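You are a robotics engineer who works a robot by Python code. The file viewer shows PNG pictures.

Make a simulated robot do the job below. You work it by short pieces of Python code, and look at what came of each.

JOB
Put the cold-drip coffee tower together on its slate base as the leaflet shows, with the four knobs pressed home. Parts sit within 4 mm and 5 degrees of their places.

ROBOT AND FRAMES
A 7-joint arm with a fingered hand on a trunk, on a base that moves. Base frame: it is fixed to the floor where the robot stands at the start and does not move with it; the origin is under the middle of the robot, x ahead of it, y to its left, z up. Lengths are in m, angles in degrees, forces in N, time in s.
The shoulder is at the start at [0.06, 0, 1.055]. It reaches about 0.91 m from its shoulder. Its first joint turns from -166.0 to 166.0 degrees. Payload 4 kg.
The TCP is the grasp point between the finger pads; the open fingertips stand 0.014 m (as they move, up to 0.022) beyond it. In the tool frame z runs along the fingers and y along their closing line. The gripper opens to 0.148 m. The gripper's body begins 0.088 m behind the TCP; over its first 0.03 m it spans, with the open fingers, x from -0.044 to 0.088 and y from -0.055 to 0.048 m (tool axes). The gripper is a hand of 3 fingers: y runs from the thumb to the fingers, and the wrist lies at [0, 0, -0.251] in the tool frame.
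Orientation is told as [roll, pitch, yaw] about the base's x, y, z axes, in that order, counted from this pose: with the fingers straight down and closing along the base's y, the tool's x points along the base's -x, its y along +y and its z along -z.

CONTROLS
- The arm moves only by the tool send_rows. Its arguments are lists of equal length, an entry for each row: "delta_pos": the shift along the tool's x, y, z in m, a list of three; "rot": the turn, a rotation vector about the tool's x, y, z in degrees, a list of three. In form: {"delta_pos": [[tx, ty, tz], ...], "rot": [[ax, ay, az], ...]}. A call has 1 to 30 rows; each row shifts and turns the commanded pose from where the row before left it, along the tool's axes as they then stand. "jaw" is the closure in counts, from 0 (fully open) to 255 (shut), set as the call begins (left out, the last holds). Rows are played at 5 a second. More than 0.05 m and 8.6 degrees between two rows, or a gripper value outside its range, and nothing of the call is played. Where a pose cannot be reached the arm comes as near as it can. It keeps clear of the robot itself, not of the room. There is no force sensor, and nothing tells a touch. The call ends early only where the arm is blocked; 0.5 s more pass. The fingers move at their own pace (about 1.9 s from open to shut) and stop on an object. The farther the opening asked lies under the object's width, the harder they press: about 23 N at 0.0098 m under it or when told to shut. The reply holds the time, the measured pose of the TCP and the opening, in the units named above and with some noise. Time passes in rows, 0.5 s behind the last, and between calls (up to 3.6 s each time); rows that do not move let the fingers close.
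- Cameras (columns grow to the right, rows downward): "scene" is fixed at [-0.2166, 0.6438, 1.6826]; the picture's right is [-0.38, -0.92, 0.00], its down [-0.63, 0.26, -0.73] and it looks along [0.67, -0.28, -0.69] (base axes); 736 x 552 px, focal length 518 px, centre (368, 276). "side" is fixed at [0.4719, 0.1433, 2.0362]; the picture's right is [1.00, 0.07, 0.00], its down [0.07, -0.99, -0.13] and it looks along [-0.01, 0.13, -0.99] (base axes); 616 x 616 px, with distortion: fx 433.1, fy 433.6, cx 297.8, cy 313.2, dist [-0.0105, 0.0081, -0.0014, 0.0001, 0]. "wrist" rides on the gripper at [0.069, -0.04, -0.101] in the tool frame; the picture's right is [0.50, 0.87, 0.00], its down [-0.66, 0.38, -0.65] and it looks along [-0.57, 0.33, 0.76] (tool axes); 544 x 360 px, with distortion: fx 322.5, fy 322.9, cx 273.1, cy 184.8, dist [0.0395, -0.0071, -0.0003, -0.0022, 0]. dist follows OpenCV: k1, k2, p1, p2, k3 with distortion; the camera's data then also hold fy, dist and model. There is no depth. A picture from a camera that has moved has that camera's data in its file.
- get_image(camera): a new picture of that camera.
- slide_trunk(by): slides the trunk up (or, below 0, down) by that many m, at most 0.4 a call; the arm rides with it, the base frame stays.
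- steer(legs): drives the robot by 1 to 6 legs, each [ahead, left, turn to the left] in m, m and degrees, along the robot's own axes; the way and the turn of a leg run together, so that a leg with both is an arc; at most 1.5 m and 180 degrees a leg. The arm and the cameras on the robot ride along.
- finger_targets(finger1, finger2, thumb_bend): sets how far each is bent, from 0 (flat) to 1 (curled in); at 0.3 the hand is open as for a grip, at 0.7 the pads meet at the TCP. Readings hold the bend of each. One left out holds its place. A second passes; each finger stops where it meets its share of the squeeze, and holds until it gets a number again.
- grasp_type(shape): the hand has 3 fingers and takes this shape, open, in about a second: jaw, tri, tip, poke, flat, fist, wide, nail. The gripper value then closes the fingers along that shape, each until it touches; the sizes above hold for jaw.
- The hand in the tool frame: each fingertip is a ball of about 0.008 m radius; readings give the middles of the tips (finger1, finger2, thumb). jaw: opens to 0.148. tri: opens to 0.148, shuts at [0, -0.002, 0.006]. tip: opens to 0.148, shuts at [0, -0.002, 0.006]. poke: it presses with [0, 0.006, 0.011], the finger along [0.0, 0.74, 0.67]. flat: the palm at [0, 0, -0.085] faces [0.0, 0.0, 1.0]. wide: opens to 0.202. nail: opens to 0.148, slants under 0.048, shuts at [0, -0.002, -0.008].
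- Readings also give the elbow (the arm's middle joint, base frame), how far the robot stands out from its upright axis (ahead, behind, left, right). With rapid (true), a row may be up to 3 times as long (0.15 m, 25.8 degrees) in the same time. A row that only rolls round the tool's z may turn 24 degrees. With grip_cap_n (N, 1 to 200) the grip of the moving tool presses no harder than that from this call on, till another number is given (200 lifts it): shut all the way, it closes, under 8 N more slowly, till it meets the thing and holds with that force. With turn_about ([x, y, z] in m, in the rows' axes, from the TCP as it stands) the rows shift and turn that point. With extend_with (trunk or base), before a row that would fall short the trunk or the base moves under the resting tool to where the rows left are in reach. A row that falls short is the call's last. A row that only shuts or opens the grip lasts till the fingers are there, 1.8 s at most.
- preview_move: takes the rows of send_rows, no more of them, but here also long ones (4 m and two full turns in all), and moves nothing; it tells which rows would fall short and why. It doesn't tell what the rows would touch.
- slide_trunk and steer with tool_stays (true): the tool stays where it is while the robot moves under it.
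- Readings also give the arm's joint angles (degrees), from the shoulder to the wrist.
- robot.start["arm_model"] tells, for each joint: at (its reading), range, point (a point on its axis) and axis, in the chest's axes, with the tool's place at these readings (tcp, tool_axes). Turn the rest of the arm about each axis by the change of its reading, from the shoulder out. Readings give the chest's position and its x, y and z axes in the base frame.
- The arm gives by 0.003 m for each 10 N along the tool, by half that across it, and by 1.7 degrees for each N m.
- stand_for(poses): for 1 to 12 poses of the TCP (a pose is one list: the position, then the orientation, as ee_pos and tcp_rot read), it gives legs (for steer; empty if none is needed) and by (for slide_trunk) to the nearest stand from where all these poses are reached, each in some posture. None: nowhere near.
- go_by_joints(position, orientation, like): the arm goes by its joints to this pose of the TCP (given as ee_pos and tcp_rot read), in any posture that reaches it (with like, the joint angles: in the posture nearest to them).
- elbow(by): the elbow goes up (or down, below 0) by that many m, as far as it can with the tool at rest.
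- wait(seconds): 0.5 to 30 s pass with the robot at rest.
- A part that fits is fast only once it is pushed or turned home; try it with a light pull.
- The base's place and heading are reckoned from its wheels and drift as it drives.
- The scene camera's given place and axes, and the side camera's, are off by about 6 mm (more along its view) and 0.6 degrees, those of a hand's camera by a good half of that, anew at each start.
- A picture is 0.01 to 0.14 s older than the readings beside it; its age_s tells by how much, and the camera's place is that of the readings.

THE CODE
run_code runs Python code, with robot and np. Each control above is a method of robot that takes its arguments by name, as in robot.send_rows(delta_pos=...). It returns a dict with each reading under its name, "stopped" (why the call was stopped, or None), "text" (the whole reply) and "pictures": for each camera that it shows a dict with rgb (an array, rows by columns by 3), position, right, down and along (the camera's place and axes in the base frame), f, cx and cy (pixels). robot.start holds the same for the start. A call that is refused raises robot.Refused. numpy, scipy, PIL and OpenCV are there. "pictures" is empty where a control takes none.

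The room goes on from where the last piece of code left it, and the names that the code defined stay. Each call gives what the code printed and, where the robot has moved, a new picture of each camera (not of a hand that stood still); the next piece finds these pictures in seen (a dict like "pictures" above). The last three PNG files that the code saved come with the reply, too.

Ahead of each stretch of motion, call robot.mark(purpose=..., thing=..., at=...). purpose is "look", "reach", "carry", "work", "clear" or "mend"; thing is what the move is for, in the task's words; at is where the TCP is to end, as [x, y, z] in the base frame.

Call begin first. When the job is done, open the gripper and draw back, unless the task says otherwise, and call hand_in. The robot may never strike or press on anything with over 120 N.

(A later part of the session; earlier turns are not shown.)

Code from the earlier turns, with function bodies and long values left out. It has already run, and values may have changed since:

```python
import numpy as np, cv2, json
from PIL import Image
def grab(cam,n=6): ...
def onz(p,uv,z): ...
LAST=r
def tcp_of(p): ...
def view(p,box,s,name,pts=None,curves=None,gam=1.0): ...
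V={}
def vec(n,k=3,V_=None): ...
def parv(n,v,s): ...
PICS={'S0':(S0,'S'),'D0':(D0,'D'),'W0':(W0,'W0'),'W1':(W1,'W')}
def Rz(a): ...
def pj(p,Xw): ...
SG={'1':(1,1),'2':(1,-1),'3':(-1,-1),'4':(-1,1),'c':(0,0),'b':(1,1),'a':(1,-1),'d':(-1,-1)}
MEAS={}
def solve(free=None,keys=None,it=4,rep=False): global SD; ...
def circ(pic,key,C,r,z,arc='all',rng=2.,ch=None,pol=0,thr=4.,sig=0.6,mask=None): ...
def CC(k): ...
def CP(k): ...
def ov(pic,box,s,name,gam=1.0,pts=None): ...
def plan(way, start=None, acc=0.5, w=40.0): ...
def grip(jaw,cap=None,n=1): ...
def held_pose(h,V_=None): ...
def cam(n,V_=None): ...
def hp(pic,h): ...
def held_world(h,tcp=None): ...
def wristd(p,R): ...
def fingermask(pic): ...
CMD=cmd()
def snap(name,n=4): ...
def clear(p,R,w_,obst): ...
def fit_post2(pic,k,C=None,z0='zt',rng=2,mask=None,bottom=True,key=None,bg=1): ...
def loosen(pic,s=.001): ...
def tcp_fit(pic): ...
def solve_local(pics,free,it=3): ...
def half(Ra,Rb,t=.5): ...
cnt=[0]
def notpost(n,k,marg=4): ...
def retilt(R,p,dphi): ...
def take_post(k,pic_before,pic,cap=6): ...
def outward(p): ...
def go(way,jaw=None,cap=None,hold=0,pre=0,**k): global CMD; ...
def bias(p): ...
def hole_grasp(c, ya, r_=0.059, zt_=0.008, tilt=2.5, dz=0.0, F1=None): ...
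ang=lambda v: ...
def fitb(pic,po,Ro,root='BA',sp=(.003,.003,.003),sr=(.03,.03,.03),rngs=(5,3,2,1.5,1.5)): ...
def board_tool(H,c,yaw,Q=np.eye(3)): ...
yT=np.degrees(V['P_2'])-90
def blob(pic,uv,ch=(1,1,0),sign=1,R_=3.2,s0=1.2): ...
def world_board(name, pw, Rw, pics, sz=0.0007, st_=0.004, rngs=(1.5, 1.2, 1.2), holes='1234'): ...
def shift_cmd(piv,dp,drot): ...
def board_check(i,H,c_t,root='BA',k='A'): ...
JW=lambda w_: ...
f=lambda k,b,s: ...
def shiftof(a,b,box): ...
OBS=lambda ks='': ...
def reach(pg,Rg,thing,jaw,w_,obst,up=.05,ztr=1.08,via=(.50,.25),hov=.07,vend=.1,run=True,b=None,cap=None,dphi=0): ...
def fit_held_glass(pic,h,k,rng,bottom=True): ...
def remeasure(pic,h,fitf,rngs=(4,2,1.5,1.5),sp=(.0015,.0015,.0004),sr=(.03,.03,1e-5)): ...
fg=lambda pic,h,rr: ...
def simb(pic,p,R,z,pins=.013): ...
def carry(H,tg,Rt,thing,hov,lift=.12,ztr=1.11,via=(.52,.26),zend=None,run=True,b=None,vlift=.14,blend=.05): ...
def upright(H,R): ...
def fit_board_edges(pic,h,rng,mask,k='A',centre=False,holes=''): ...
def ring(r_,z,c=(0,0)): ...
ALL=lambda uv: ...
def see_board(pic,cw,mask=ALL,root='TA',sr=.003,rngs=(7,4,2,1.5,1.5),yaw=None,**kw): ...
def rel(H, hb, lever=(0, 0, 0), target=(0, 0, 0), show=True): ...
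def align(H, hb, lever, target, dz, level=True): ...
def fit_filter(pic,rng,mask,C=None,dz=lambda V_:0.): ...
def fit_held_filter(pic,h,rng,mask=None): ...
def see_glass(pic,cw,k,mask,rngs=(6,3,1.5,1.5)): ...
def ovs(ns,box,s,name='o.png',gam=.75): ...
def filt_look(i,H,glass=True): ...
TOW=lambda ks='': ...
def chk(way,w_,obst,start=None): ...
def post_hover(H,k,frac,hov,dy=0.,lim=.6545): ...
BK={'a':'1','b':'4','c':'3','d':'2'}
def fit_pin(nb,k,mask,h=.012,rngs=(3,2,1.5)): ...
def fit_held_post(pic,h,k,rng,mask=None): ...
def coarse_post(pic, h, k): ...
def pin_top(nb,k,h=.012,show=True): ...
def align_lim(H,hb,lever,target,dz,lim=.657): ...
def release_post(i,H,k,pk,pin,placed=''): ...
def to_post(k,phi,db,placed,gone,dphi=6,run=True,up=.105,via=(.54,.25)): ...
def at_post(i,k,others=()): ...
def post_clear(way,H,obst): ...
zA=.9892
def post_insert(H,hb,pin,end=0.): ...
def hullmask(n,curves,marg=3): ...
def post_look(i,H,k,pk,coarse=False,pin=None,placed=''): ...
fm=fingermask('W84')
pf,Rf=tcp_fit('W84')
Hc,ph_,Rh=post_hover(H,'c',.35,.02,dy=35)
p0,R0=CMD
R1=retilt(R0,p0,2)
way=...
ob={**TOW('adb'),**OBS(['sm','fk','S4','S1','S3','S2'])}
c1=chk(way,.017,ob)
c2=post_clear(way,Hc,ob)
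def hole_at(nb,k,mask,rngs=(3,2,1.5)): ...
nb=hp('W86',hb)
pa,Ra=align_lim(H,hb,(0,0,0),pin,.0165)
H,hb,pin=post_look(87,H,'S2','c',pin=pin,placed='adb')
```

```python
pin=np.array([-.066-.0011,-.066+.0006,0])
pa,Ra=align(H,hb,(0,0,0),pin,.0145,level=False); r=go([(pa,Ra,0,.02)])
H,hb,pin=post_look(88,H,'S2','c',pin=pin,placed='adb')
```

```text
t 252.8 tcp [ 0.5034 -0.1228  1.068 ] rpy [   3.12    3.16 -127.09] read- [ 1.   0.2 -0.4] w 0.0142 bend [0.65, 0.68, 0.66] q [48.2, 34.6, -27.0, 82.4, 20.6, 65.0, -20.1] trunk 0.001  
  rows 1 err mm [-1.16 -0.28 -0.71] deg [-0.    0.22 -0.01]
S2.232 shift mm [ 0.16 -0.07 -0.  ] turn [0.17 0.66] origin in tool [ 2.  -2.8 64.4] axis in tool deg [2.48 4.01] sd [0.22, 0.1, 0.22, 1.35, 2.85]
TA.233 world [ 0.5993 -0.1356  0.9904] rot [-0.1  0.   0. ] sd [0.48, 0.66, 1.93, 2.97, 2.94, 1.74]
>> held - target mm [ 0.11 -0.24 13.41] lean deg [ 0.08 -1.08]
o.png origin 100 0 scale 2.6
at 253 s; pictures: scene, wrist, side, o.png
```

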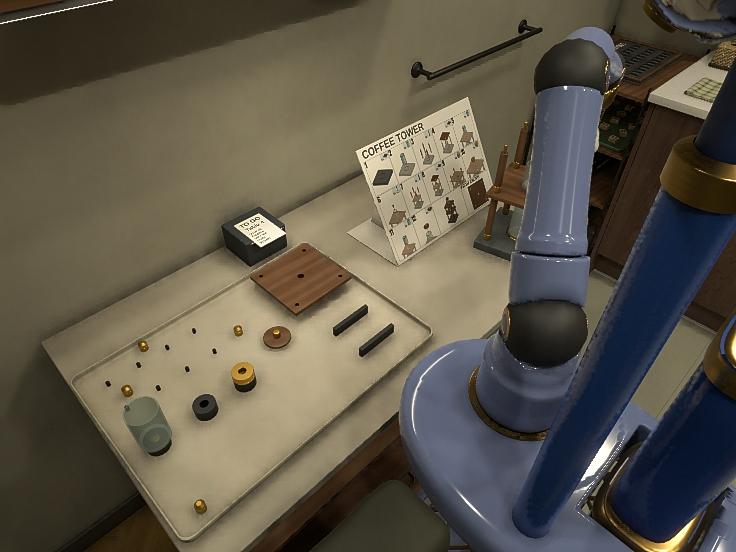

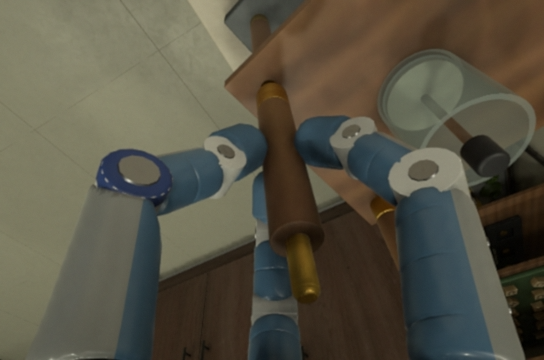

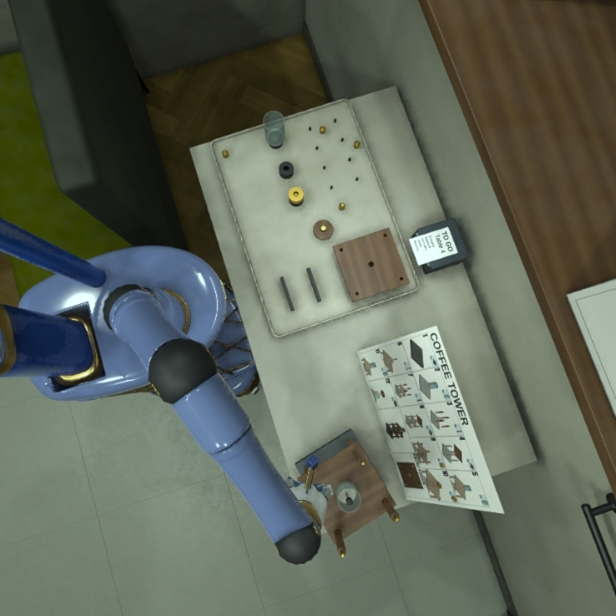

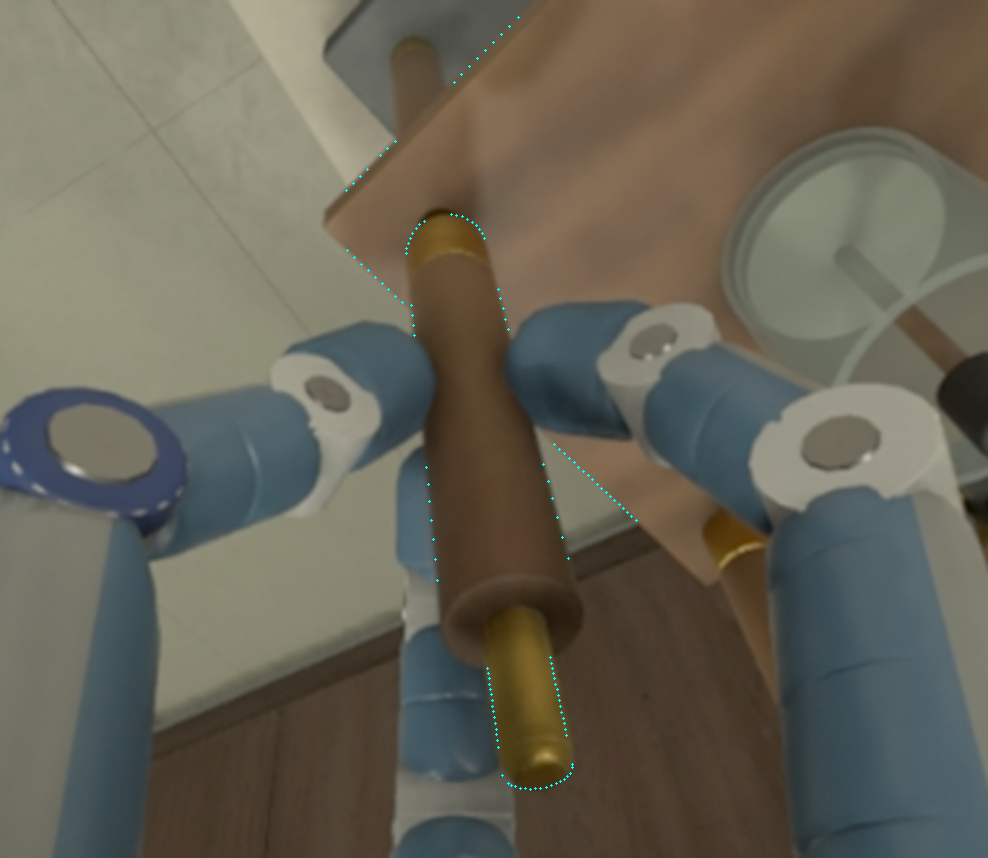

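```python
pa,Ra=align(H,hb,(0,0,0),pin,.0005,level=False); r=go([(pa,Ra,0,.025)])
H,hb,pin=post_look(89,H,'S2','c',pin=pin,placed='adb')
```

```text
t 253.8 tcp [ 0.5035 -0.1231  1.0555] rpy [   3.31    3.14 -127.12] read- [ 0.6 -0.3  0.8] w 0.0142 bend [0.65, 0.68, 0.66] q [48.3, 35.2, -26.7, 83.6, 21.0, 63.2, -20.6] trunk 0.001  
  rows 3 err mm [-0.87 -0.74 -0.34] deg [-0.13  0.09 -0.05]
S2.234 shift mm [0.2  0.02 0.26] turn [ 0.08 -0.39] origin in tool [ 1.8 -2.2 64.2] axis in tool deg [2.59 3.62] sd [0.22, 0.1, 0.22, 1.29, 2.63]
TA.235 world [ 0.6002 -0.1362  0.9904] rot [-0.16  0.    0.02] sd [0.52, 0.71, 1.92, 2.95, 2.91, 1.86]
>> held - target mm [-0.1  -0.51  1.08] lean deg [-0.16 -0.75]
o.png origin 100 0 scale 2.6
at 254 s; pictures: scene, wrist, side, o.png
```

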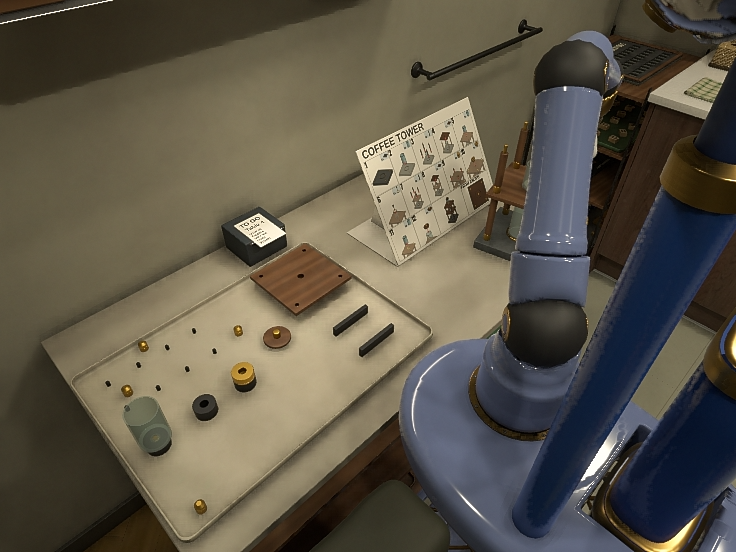

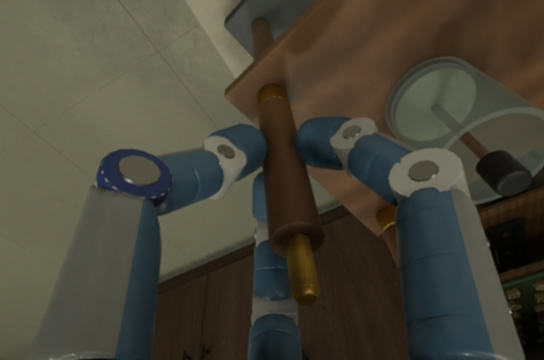

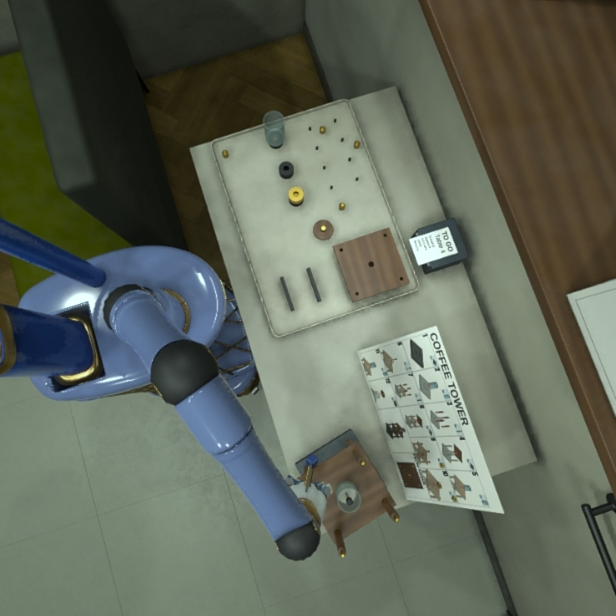

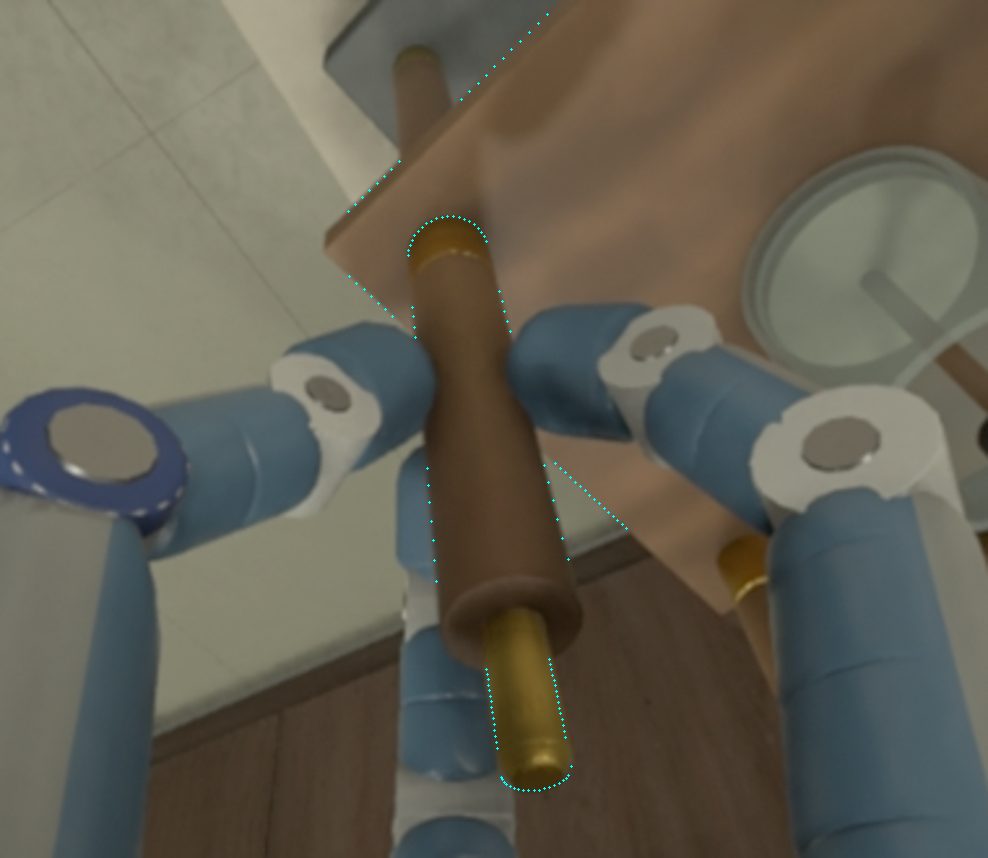

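```python
print(clear(*CMD,.098,TOW('adb')))
robot.mark(purpose='clear',thing='short post',at=(CMD[0]+[0,0,.09]).round(4).tolist()); grip(132)
snap('W90'); H,hb,pin=post_look(90,H,'S2','c',pin=pin,placed='adb')
cB=np.r_[CC('B')(V),V['zb']]; yaB=np.degrees(V['B_2']); print(cB,yaB)
```

```text
{'glassT': 20.3, 'fknT': 37.4, 'pa': 120.0, 'pta': 124.0, 'pd': 78.0, 'ptd': 82.5, 'pb': 56.9, 'ptb': 60.3, 'pina': 140.2, 'pinb': 84.8, 'pinc': 59.9, 'pind': 96.3}
t 255.9 tcp [ 0.5036 -0.1231  1.055 ] rpy [   3.29    3.13 -127.12] read- [ 0.6 -0.3  0.9] w 0.0971 bend [0.44, 0.44, 0.44] q [48.3, 35.2, -26.7, 83.6, 21.0, 63.1, -20.6] trunk 0.001  
  tips [[0.0492, 0.0289, 0.0056], [-0.0493, 0.0275, 0.0059], [-0.0004, -0.0554, 0.0061]]
S2.236 shift mm [-0.78  0.19  0.48] turn [-0.08 -0.56] origin in tool [ 2.  -2.3 63.7] axis in tool deg [2.92 3.16] sd [0.19, 0.09, 0.2, 1.17, 2.34]
TA.237 world [ 0.6003 -0.1361  0.9904] rot [-0.18  0.   -0.04] sd [0.16, 0.19, 0.45, 2.95, 2.86, 1.81]
>> held - target mm [-0.11 -0.49  1.11] lean deg [-0.33 -0.21]
o.png origin 100 0 scale 2.6
[0.6494 0.4478 0.8584] 22.893558614549587
at 256 s; pictures: scene, wrist, side, o.png
```

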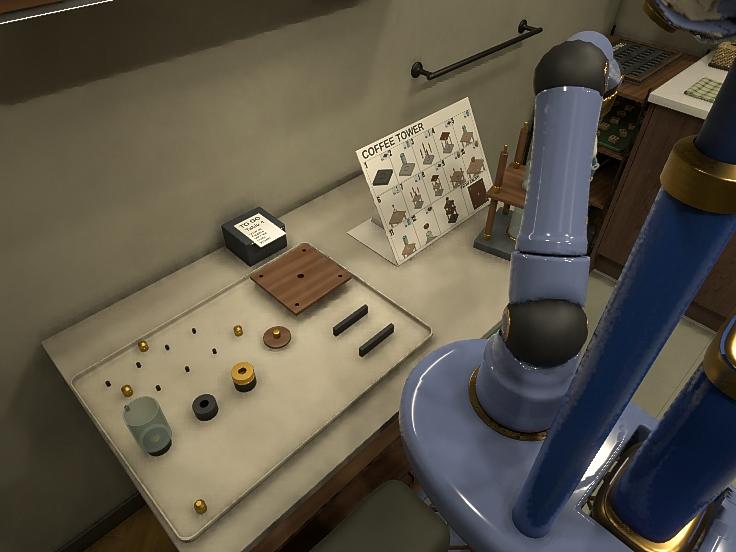

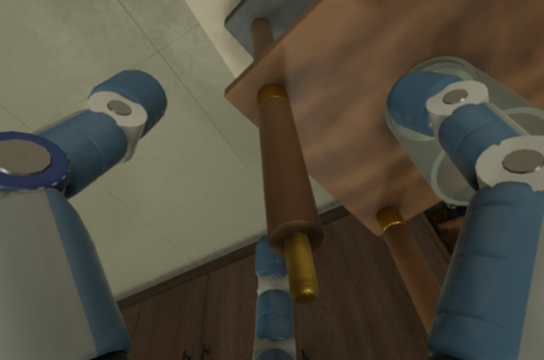

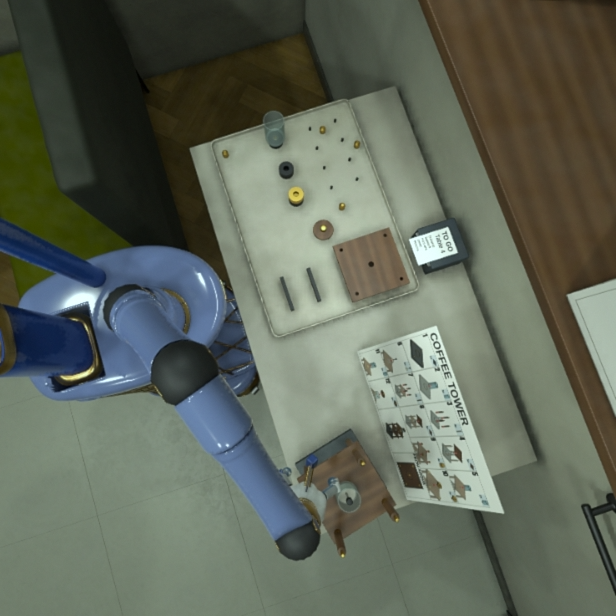

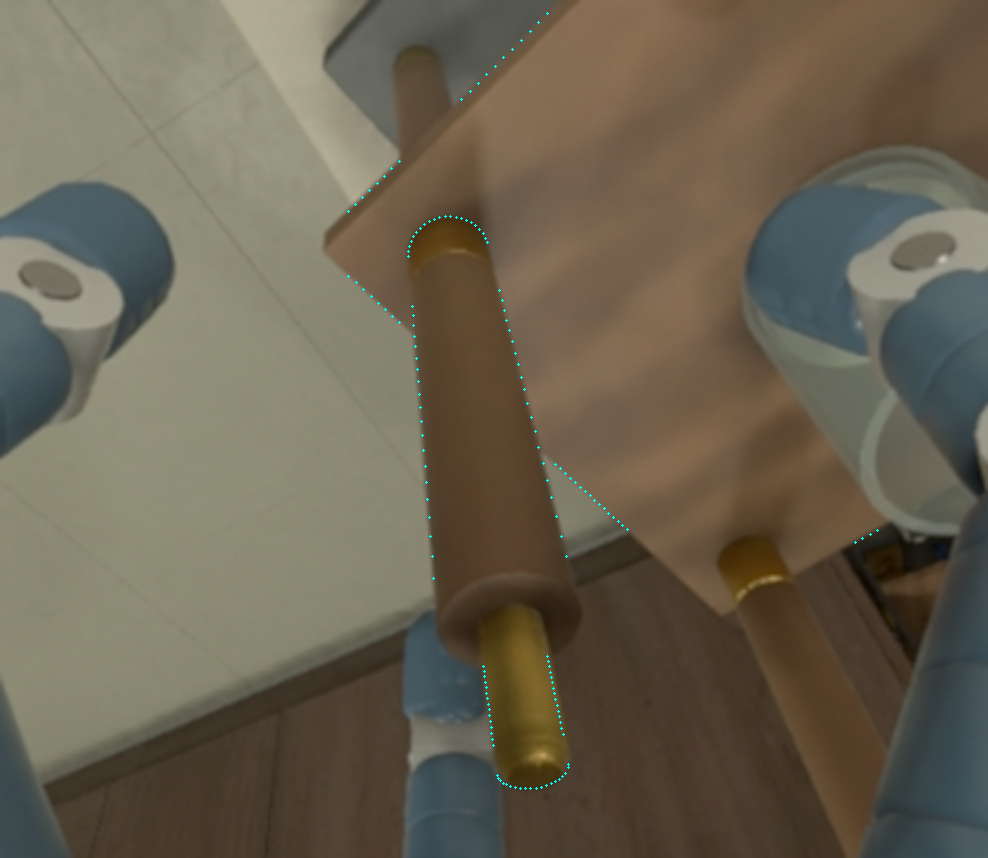

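```python
cB[2]=.857; F1=np.array([.0492,.0286,.006]); pg,Rg=hole_grasp(cB,yaB,F1=F1); p0,R0=CMD; tgt=pg+bias(pg)*.6+[0,0,.021]
way=[(p0+[0,0,.11],R0,.025,.15),([.50,.20,1.12],half(R0,Rg),.2,.24),(tgt+[-.01,-.004,.05],Rg,.04,.24),(tgt,Rg,0,.1)]
# leaflet's left edge as a row of thin obstacles
LF={'leaf%d'%i:(np.array([.63,.206])*(1-t)+np.array([.77,.26])*t,.005,.824+.256*t) for i,t in enumerate(np.linspace(0,1,8))}
cl=chk(way,.098,{**TOW('adbc'),**LF}); assert min(cl.values())>8
robot.mark(purpose='reach',thing='upper board',at=(pg-[0,0,.0045]).round(4).tolist()); r=go(way); print(r['fingertips'])
snap('W91'); loosen('W91'); pf,Rf=tcp_of(PICS['W91'][0]); INHOLE=False
H,n=fitb('W91',Rf.T@(cB-pf),Rf.T@Rz(yaB),root='BB',sr=(.003,.003,.02),rngs=(7,5,3,2,1.5,1.5)); print(held_world(H,(pf,Rf))); ov(n,(0,0,544,360),2,'o.png',.75)
po,Ro=held_pose(H); print(((np.array(LAST['fingertips'])-po)@Ro*1000).round(1))
PICS['S91']=(grab('scene',24),'S'); PICS['D91']=(grab('side',24),'D'); X=np.array([[*CP('P'+q)(V)[:2],z] for q in 'abcd' for z in (zA,zA+.1235)])
Image.fromarray(np.hstack([view(cam('S91'),(478,110,608,260),5,None,None,[X],.8),view(cam('D91'),(290,425,420,575),5,None,None,[X],.8)])).save('m.png')
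```

```text
max reach 0.5736 rows 20 [('ptc', 17.5), ('glassT', 20.3), ('pc', 35.1), ('fknT', 37.4), ('pb', 56.9)]
t 260.3 tcp [0.6288 0.3934 0.88  ] rpy [  1.16   2.1  -82.16] read- [-0.4  1.3  1.4] w 0.0975 bend [0.44, 0.44, 0.44] q [3.5, 50.7, -3.5, 85.4, 6.8, 42.8, 3.4] trunk 0.001  
  rows 20 err mm [-0.19 -2.   -2.08] deg [-0.07  0.08 -0.08]
[[0.0492, 0.0289, 0.0056], [-0.0493, 0.0275, 0.0059], [-0.0004, -0.0554, 0.0061]]
BB.238 centre in tool mm [48.6 27.9 25.8] normal in tool deg [2.45 0.94] yaw in tool 74.76
   sd [0.06, 0.08, 0.15, 1.92, 1.2, 0.98]
(array([0.6502, 0.4463, 0.8566]), array([[ 0.92  , -0.392 , -0.0046],
       [ 0.392 ,  0.92  ,  0.0054],
       [ 0.0021, -0.0068,  1.    ]]))
o.png origin 0 0 scale 2
[[  0.6  -0.4  20.2]
 [-26.6 -95.   15.7]
 [-93.7 -26.   16.2]]
at 260 s; pictures: scene, wrist, side, o.png, m.png
```

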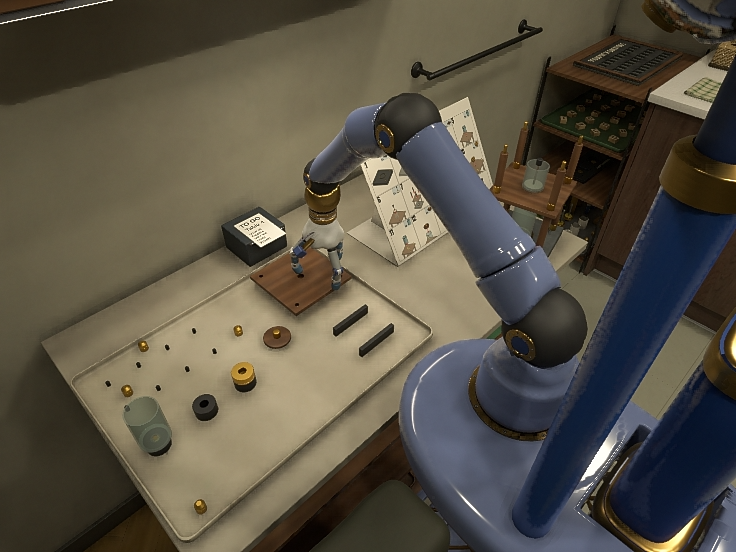

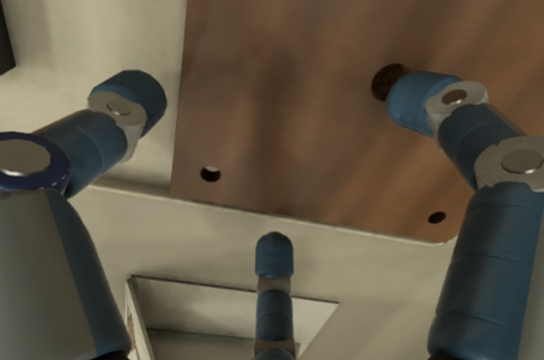

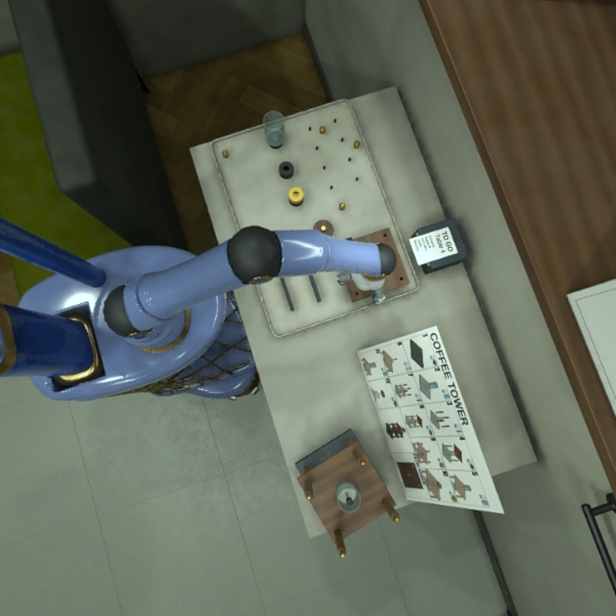

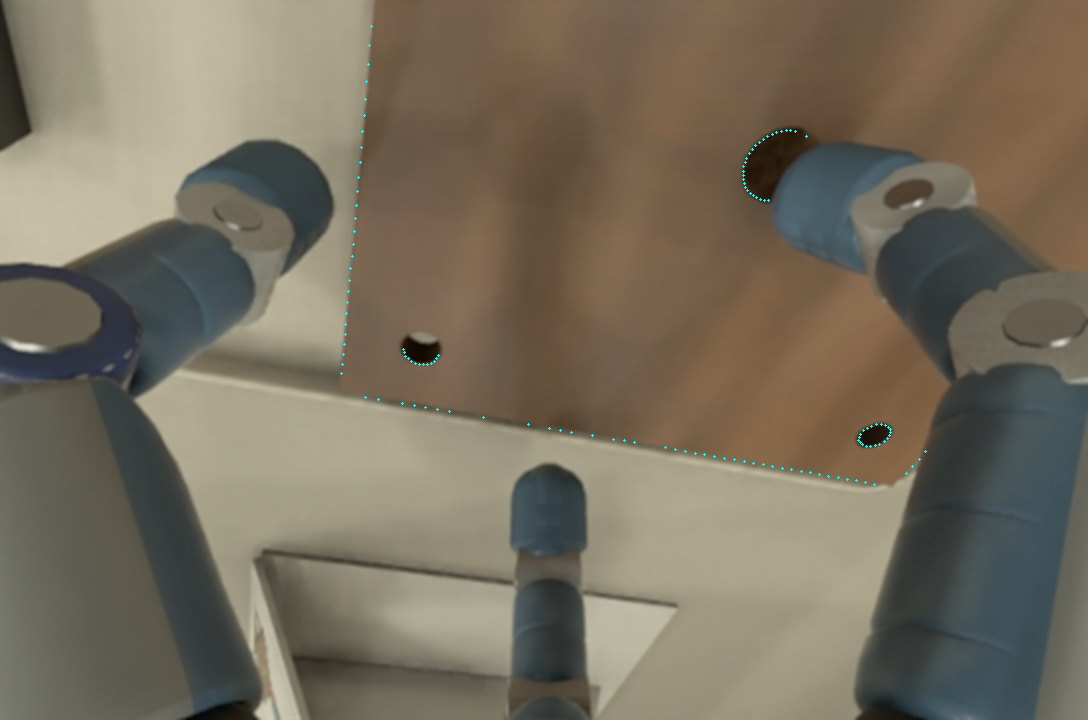

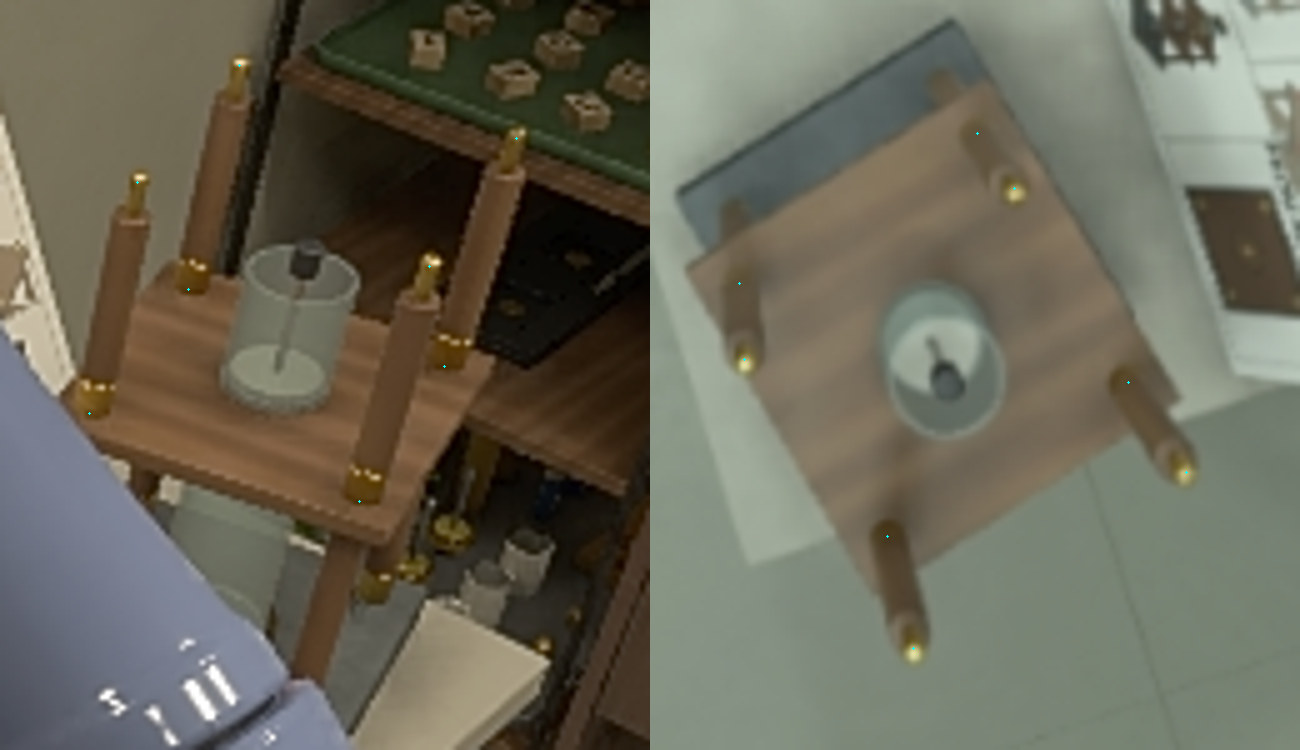

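```python
zT=1.114; TIP={}
for k_ in 'abcd':
    X=np.r_[CP('P'+k_)(V)[:2],zT]; uv,a_=blob('D91',pj(cam('D91'),[X])[0],(1,1,0),1,2.2 if k_!='x' else 2.6); us,b_=blob('S91',pj(cam('S91'),[X])[0],(1,1,0),1,2.2); TIP[k_]=np.ravel(onz(cam('D91'),uv,zT))
    print(k_,uv.round(2),a_,((TIP[k_]-X)*1000).round(2),'scene',(us-pj(cam('S91'),[X])[0]).round(2))
pw,Rw=held_world(H,(pf,Rf)); d=Rw@np.array([-.0006,.0004,0])
r=go([(CMD[0]+d+[0,0,-.010],CMD[1],.004,.04),(CMD[0]+d+[0,0,-.0252],CMD[1],0,.03)]); print(r['fingertips'])
INHOLE=True; snap('W92'); loosen('W92'); pf,Rf=tcp_of(PICS['W92'][0])
H,n=fitb('W92',Rf.T@(pw-pf),Rf.T@Rz(23.05),root='BB',sr=(.002,.002,.02)); print(held_world(H,(pf,Rf))[0]); ov(n,(0,0,544,360),2,'o.png',.75)
po,Ro=held_pose(H); print(((np.array(LAST['fingertips'])-po)@Ro*1000).round(1))
```

```text
a [396.56 519.55] [  1.52 138.02  43.27] [-0.45 -0.84  0.  ] scene [0.08 0.09]
b [362.59 463.27] [  1.42 157.96  34.61] [ 0.47 -2.1   0.  ] scene [ 0.45 -0.36]
c [308.49 497.55] [  1.   147.69  84.29] [ 0.6  -2.22  0.  ] scene [ 0.62 -0.28]
d [342.32 555.36] [  1.29 164.67  58.81] [ 0.55 -1.81  0.  ] scene [ 0.45 -0.3 ]
t 261.3 tcp [0.6267 0.3937 0.8569] rpy [  1.26   2.27 -82.04] read- [ 2.7  0.8 -0.2] w 0.0967 bend [0.44, 0.44, 0.44] q [3.9, 53.3, -3.1, 85.4, 7.2, 40.0, 2.9] trunk 0.001  
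  rows 4 err mm [-1.61 -1.8   0.  ] deg [0.11 0.   0.04]
[[0.048, 0.0278, 0.0062], [-0.0493, 0.0275, 0.0059], [-0.0004, -0.0554, 0.0061]]
BB.239 centre in tool mm [50.4 29.1  2.3] normal in tool deg [2.19 1.37] yaw in tool 75.0
   sd [0.08, 0.15, 0.2, 1.91, 1.44, 1.41]
[0.6486 0.4477 0.8573]
o.png origin 0 0 scale 2
[[ -1.8  -1.9  -4.1]
 [-27.2 -95.7  -7.5]
 [-94.6 -27.   -7.8]]
at 261 s; pictures: scene, wrist, side, o.png
```

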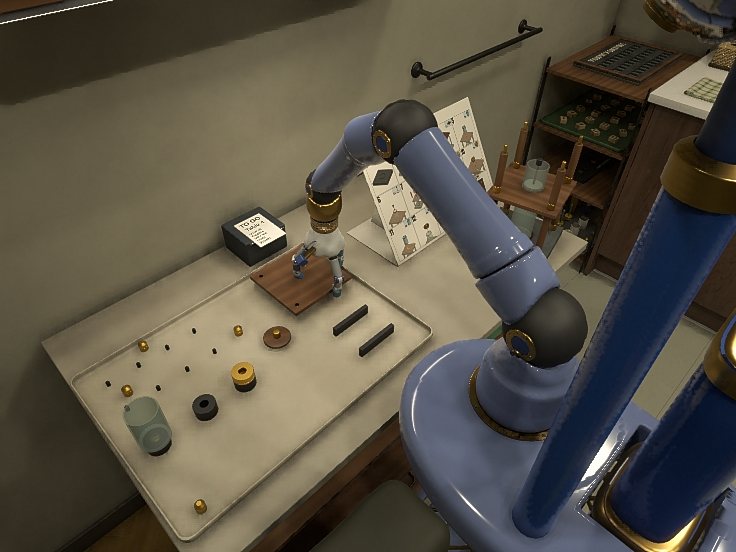

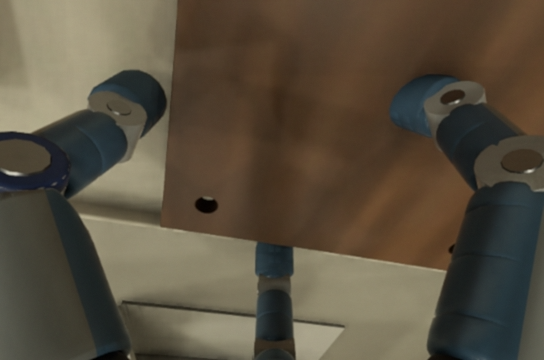

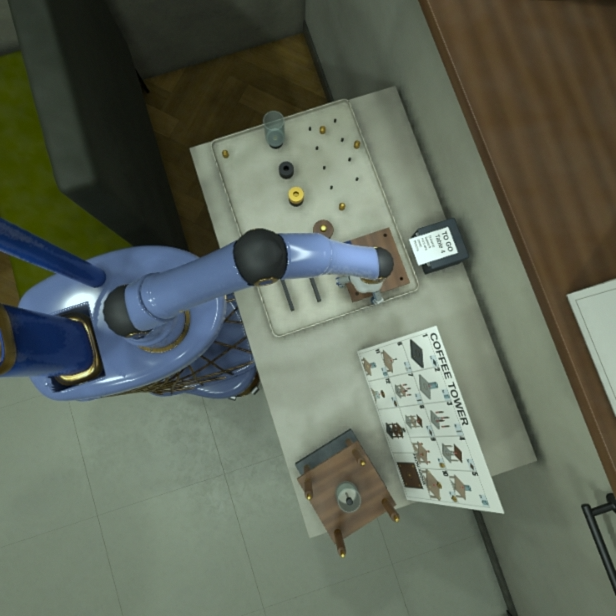

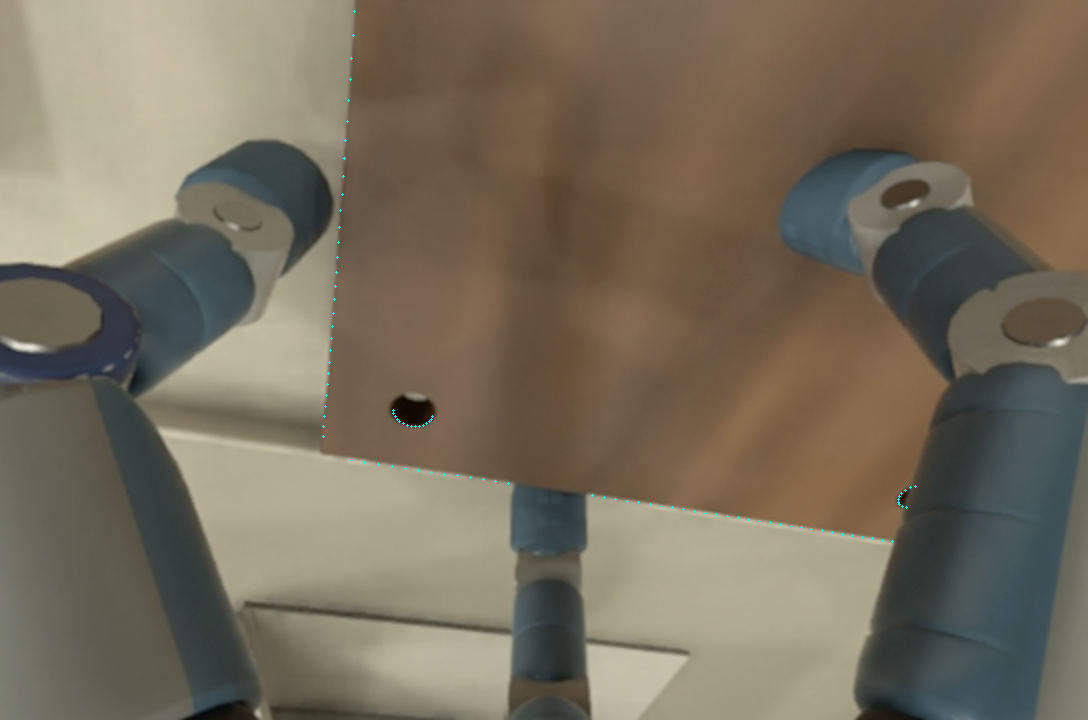

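```python
r=grip(255,13); snap('W93'); loosen('W93'); pf,Rf=tcp_of(PICS['W93'][0])
H,n=fitb('W93',held_pose(H)[0],Rf.T@Rz(23.05),root='BB',sr=(.002,.002,.02))
robot.mark(purpose='carry',thing='upper board',at=[0.540,-0.128,1.100])
r=go([(CMD[0]+[0,0,.015],CMD[1],0,.05)]); print(r['fingertips'])
snap('W94'); loosen('W94'); H,n=fitb('W94',*held_pose(H),root='BB',sr=(.003,.003,.02)); ov(n,(0,0,544,360),2,'o.png',.75)
po,Ro=held_pose(H); print(((np.array(LAST['fingertips'])-po)@Ro*1000).round(1))
```

```text
t 262.2 tcp [0.6274 0.3938 0.8556] rpy [  1.18   2.29 -82.14] read- [2.5 0.1 1.8] w 0.0884 bend [0.45, 0.47, 0.46] q [3.9, 53.4, -3.1, 85.4, 7.2, 40.0, 3.0] trunk 0.001  
  tips [[0.0473, 0.0268, 0.0063], [-0.0457, 0.0243, 0.0054], [-0.0001, -0.0525, 0.0063]]
BB.240 centre in tool mm [50.2 28.8  1.5] normal in tool deg [2.25 1.33] yaw in tool 75.02
   sd [0.09, 0.15, 0.2, 1.92, 1.44, 1.42]
t 263.0 tcp [0.627  0.3947 0.8702] rpy [  1.06   1.91 -82.19] read- [ 1.8 -0.8  0.6] w 0.0878 bend [0.45, 0.47, 0.47] q [3.4, 51.8, -3.5, 85.5, 6.8, 41.6, 3.5] trunk 0.001  
  rows 2 err mm [-1.34 -0.83 -1.73] deg [-0.28  0.16 -0.1 ]
[[0.0473, 0.0268, 0.0063], [-0.0449, 0.0244, 0.0056], [-0.0001, -0.0525, 0.0063]]
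BB.241 centre in tool mm [50.5 29.1  1.8] normal in tool deg [2.14 1.61] yaw in tool 75.15
   sd [0.1, 0.16, 0.26, 2.76, 1.72, 1.6]
o.png origin 0 0 scale 2
[[ -2.9  -2.3  -4.7]
 [-28.8 -90.8  -7.5]
 [-91.6 -27.7  -8.7]]
at 263 s; pictures: scene, wrist, side, o.png
```

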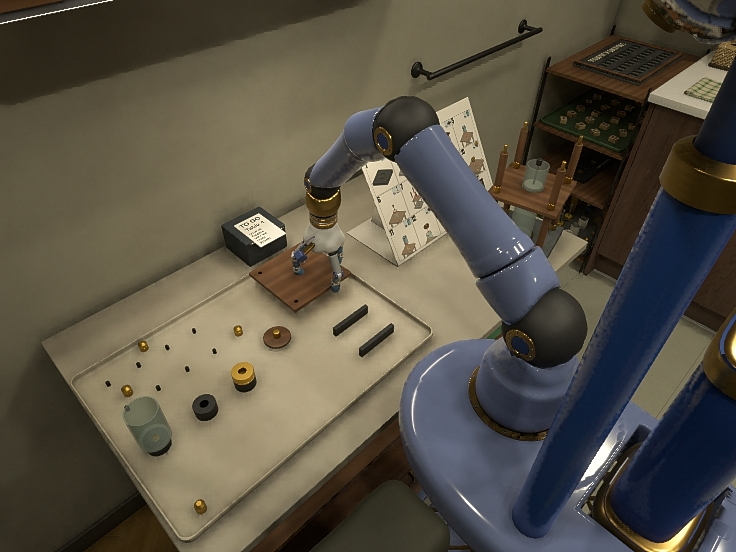

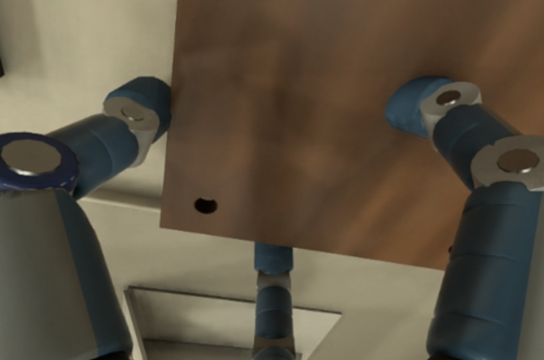

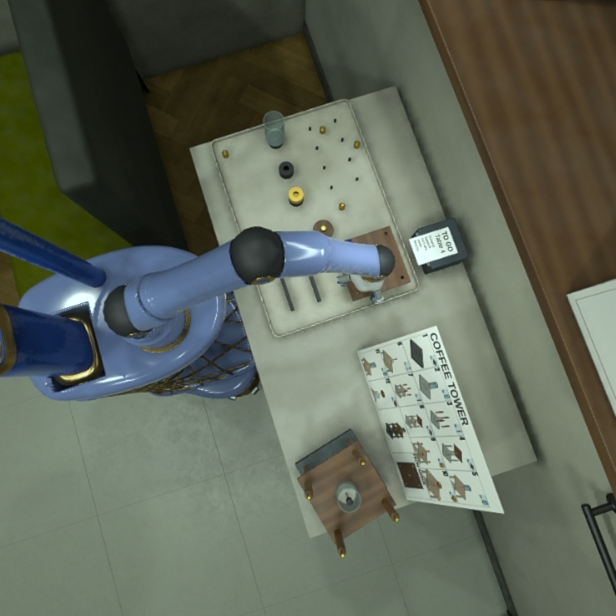

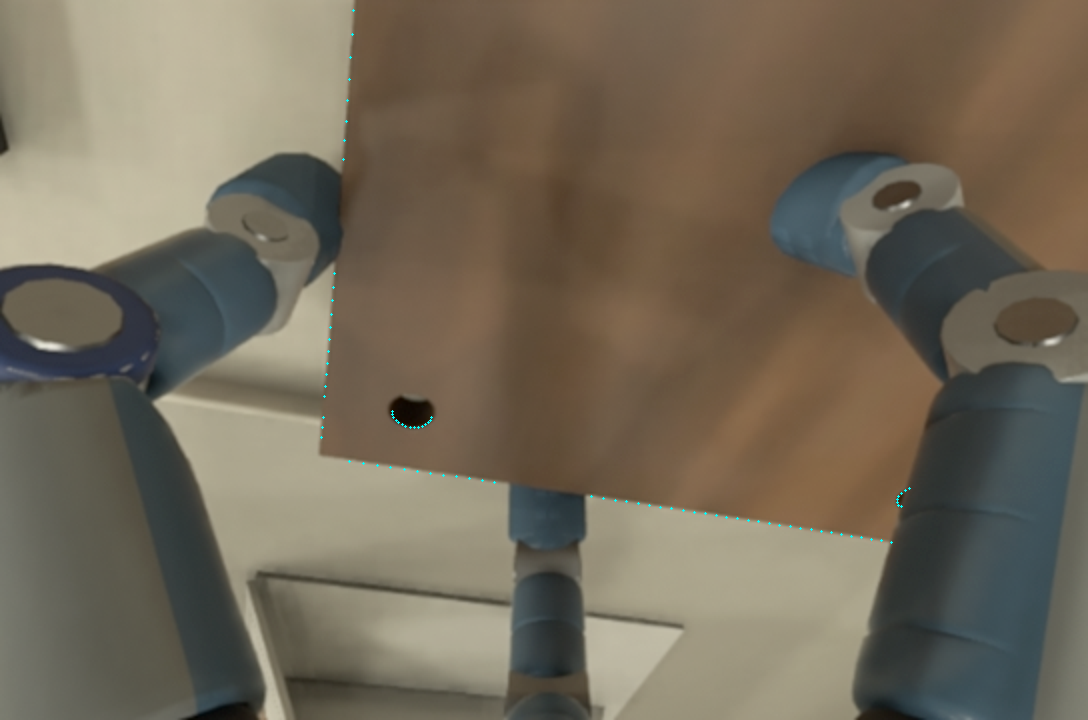

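```python
zT=1.1142; Pt=np.array([.5992,-.1355])
cH=np.r_[Pt,zT+V['btk']+.007]; ph_,Rh=board_tool(H,cH,yT); p0,R0=CMD; b_=bias(ph_)*.7
way=[(p0+[-.01,-.003,.10],R0,.05,.14),([.50,.25,1.15],half(R0,Rh),.15,.2),(ph_+[-.003,.012,.016]+b_,Rh,.014,.18),(ph_+b_,Rh,0,.05)]
out=plan(way,CMD); po,Ro=held_pose(H); g=np.linspace(-.085,.085,9); G=np.array([[x,y,-.012] for x in g for y in g])
leaf=np.array([(np.array([.63,.206,.824])*(1-u)+np.array([.784,-.18,.824])*u)*(1-t)+(np.array([.77,.26,1.08])*(1-u)+np.array([.92,-.13,1.08])*u)*t for u in np.linspace(0,1,30) for t in np.linspace(0,1,20)])
for p,R in out:
    c=p+R@po; cs=c+G@(R@Ro).T
    print(c.round(3),'low',cs[:,2].min().round(3),'leaflet',np.linalg.norm(cs[:,None]-leaf[None],axis=2).min().round(3),'to tower',np.linalg.norm(c[:2]-Pt).round(3),'reach',wristd(p,R).round(3))
```

```text
[0.65  0.45  0.873] low 0.86 leaflet 0.133 to tower 0.587 reach 0.532
[0.649 0.449 0.885] low 0.873 leaflet 0.133 to tower 0.587 reach 0.53
[0.646 0.448 0.912] low 0.9 leaflet 0.134 to tower 0.586 reach 0.527
[0.643 0.447 0.94 ] low 0.928 leaflet 0.134 to tower 0.584 reach 0.525
[0.637 0.439 0.97 ] low 0.958 leaflet 0.13 to tower 0.575 reach 0.518
[0.627 0.422 1.   ] low 0.987 leaflet 0.115 to tower 0.558 reach 0.505
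[0.615 0.397 1.027] low 1.015 leaflet 0.086 to tower 0.533 reach 0.489
[0.601 0.371 1.055] low 1.042 leaflet 0.068 to tower 0.507 reach 0.474
[0.588 0.344 1.081] low 1.069 leaflet 0.082 to tower 0.48 reach 0.463
[0.578 0.312 1.104] low 1.092 leaflet 0.105 to tower 0.448 reach 0.456
[0.571 0.275 1.123] low 1.11 leaflet 0.114 to tower 0.412 reach 0.454
[0.568 0.236 1.136] low 1.124 leaflet 0.109 to tower 0.373 reach 0.456
[0.567 0.195 1.144] low 1.132 leaflet 0.107 to tower 0.333 reach 0.461
[0.569 0.155 1.149] low 1.137 leaflet 0.12 to tower 0.292 reach 0.47
[0.573 0.116 1.15 ] low 1.138 leaflet 0.131 to tower 0.252 reach 0.482
[0.577 0.076 1.15 ] low 1.138 leaflet 0.14 to tower 0.213 reach 0.496
[0.582 0.037 1.15 ] low 1.138 leaflet 0.15 to tower 0.174 reach 0.512
[ 0.586 -0.002  1.15 ] low 1.138 leaflet 0.161 to tower 0.134 reach 0.529
[ 0.59  -0.041  1.15 ] low 1.138 leaflet 0.172 to tower 0.095 reach 0.549
[ 0.594 -0.08   1.15 ] low 1.138 leaflet 0.185 to tower 0.055 reach 0.57
[ 0.597 -0.115  1.149] low 1.137 leaflet 0.195 to tower 0.021 reach 0.589
[ 0.599 -0.131  1.14 ] low 1.128 leaflet 0.195 to tower 0.004 reach 0.596
[ 0.6   -0.136  1.134] low 1.122 leaflet 0.192 to tower 0.002 reach 0.598
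at 263 s; pictures: none, as the robot has not moved
```

```python
r=go(way); print(r['fingertips'])
def up_check(i,H):
    H,pw,Rw,pwD,RwD=board_check(i,H,np.r_[Pt,zT+V['btk']],root='BB',k='B'); e=[]
    for k_ in 'abcd':
        l=np.r_[np.array(SG[BK[k_]])*V['hs'],-V['btk']]; e.append(((pwD+RwD@l)[:2]-TIP[k_][:2])*1000)
    print('side: hole - tip mm',{k_:x.round(1).tolist() for k_,x in zip('abcd',e)},'mean',np.mean(e,0).round(2))
    a_=view(cam('D%d'%i),(295,440,420,580),5.5,None,None,[f_(V) for (pc_,f_,n_,q,sg) in MEAS.values() if pc_=='D%d'%i],.8); b_=view(cam('S%d'%i),(480,105,570,215),7,None,None,None,.8)
    Image.fromarray(np.hstack([a_,b_])).save('m.png'); return H,pw,Rw,pwD,RwD
H,pw,Rw,pwD,RwD=up_check(95,H)
```

```text
t 268.0 tcp [ 0.5422 -0.1258  1.1325] rpy [   1.61    1.92 -159.64] read- [ 0.9 -0.5  0.5] w 0.0872 bend [0.45, 0.47, 0.47] q [45.4, 39.0, -31.4, 64.3, 20.8, 79.4, 17.7] trunk 0.001  
  rows 22 err mm [-0.76  1.03 -0.43] deg [-0.08  0.2  -0.09]
[[0.0476, 0.0274, 0.0056], [-0.0436, 0.0255, 0.0062], [-0.0003, -0.0512, 0.0064]]
BB.242 centre in tool mm [51.1 30.1  1.5] normal in tool deg [2.01 1.87] yaw in tool 75.38
   sd [0.1, 0.18, 0.32, 3.6, 2.12, 1.64]
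o.png origin 0 0 scale 2
hand: board-target [ 1.3 -0.8  7.4] [ 0.21  0.17 -0.3 ]
fixed cams - hand: mm [0.51 0.29 0.  ] deg [-0.05  0.09  0.37] sd [0.25, 0.29, 0.7, 3.94, 3.83, 2.38]
side: board-target [ 1.9 -0.5  7.4] [0.15 0.27 0.07]
side: hole - tip mm {'a': [2.0, -0.6], 'b': [0.9, 0.6], 'c': [0.9, 0.6], 'd': [1.1, 0.3]} mean [1.2 0.2]
at 268 s; pictures: scene, wrist, side, o.png, m.png
```

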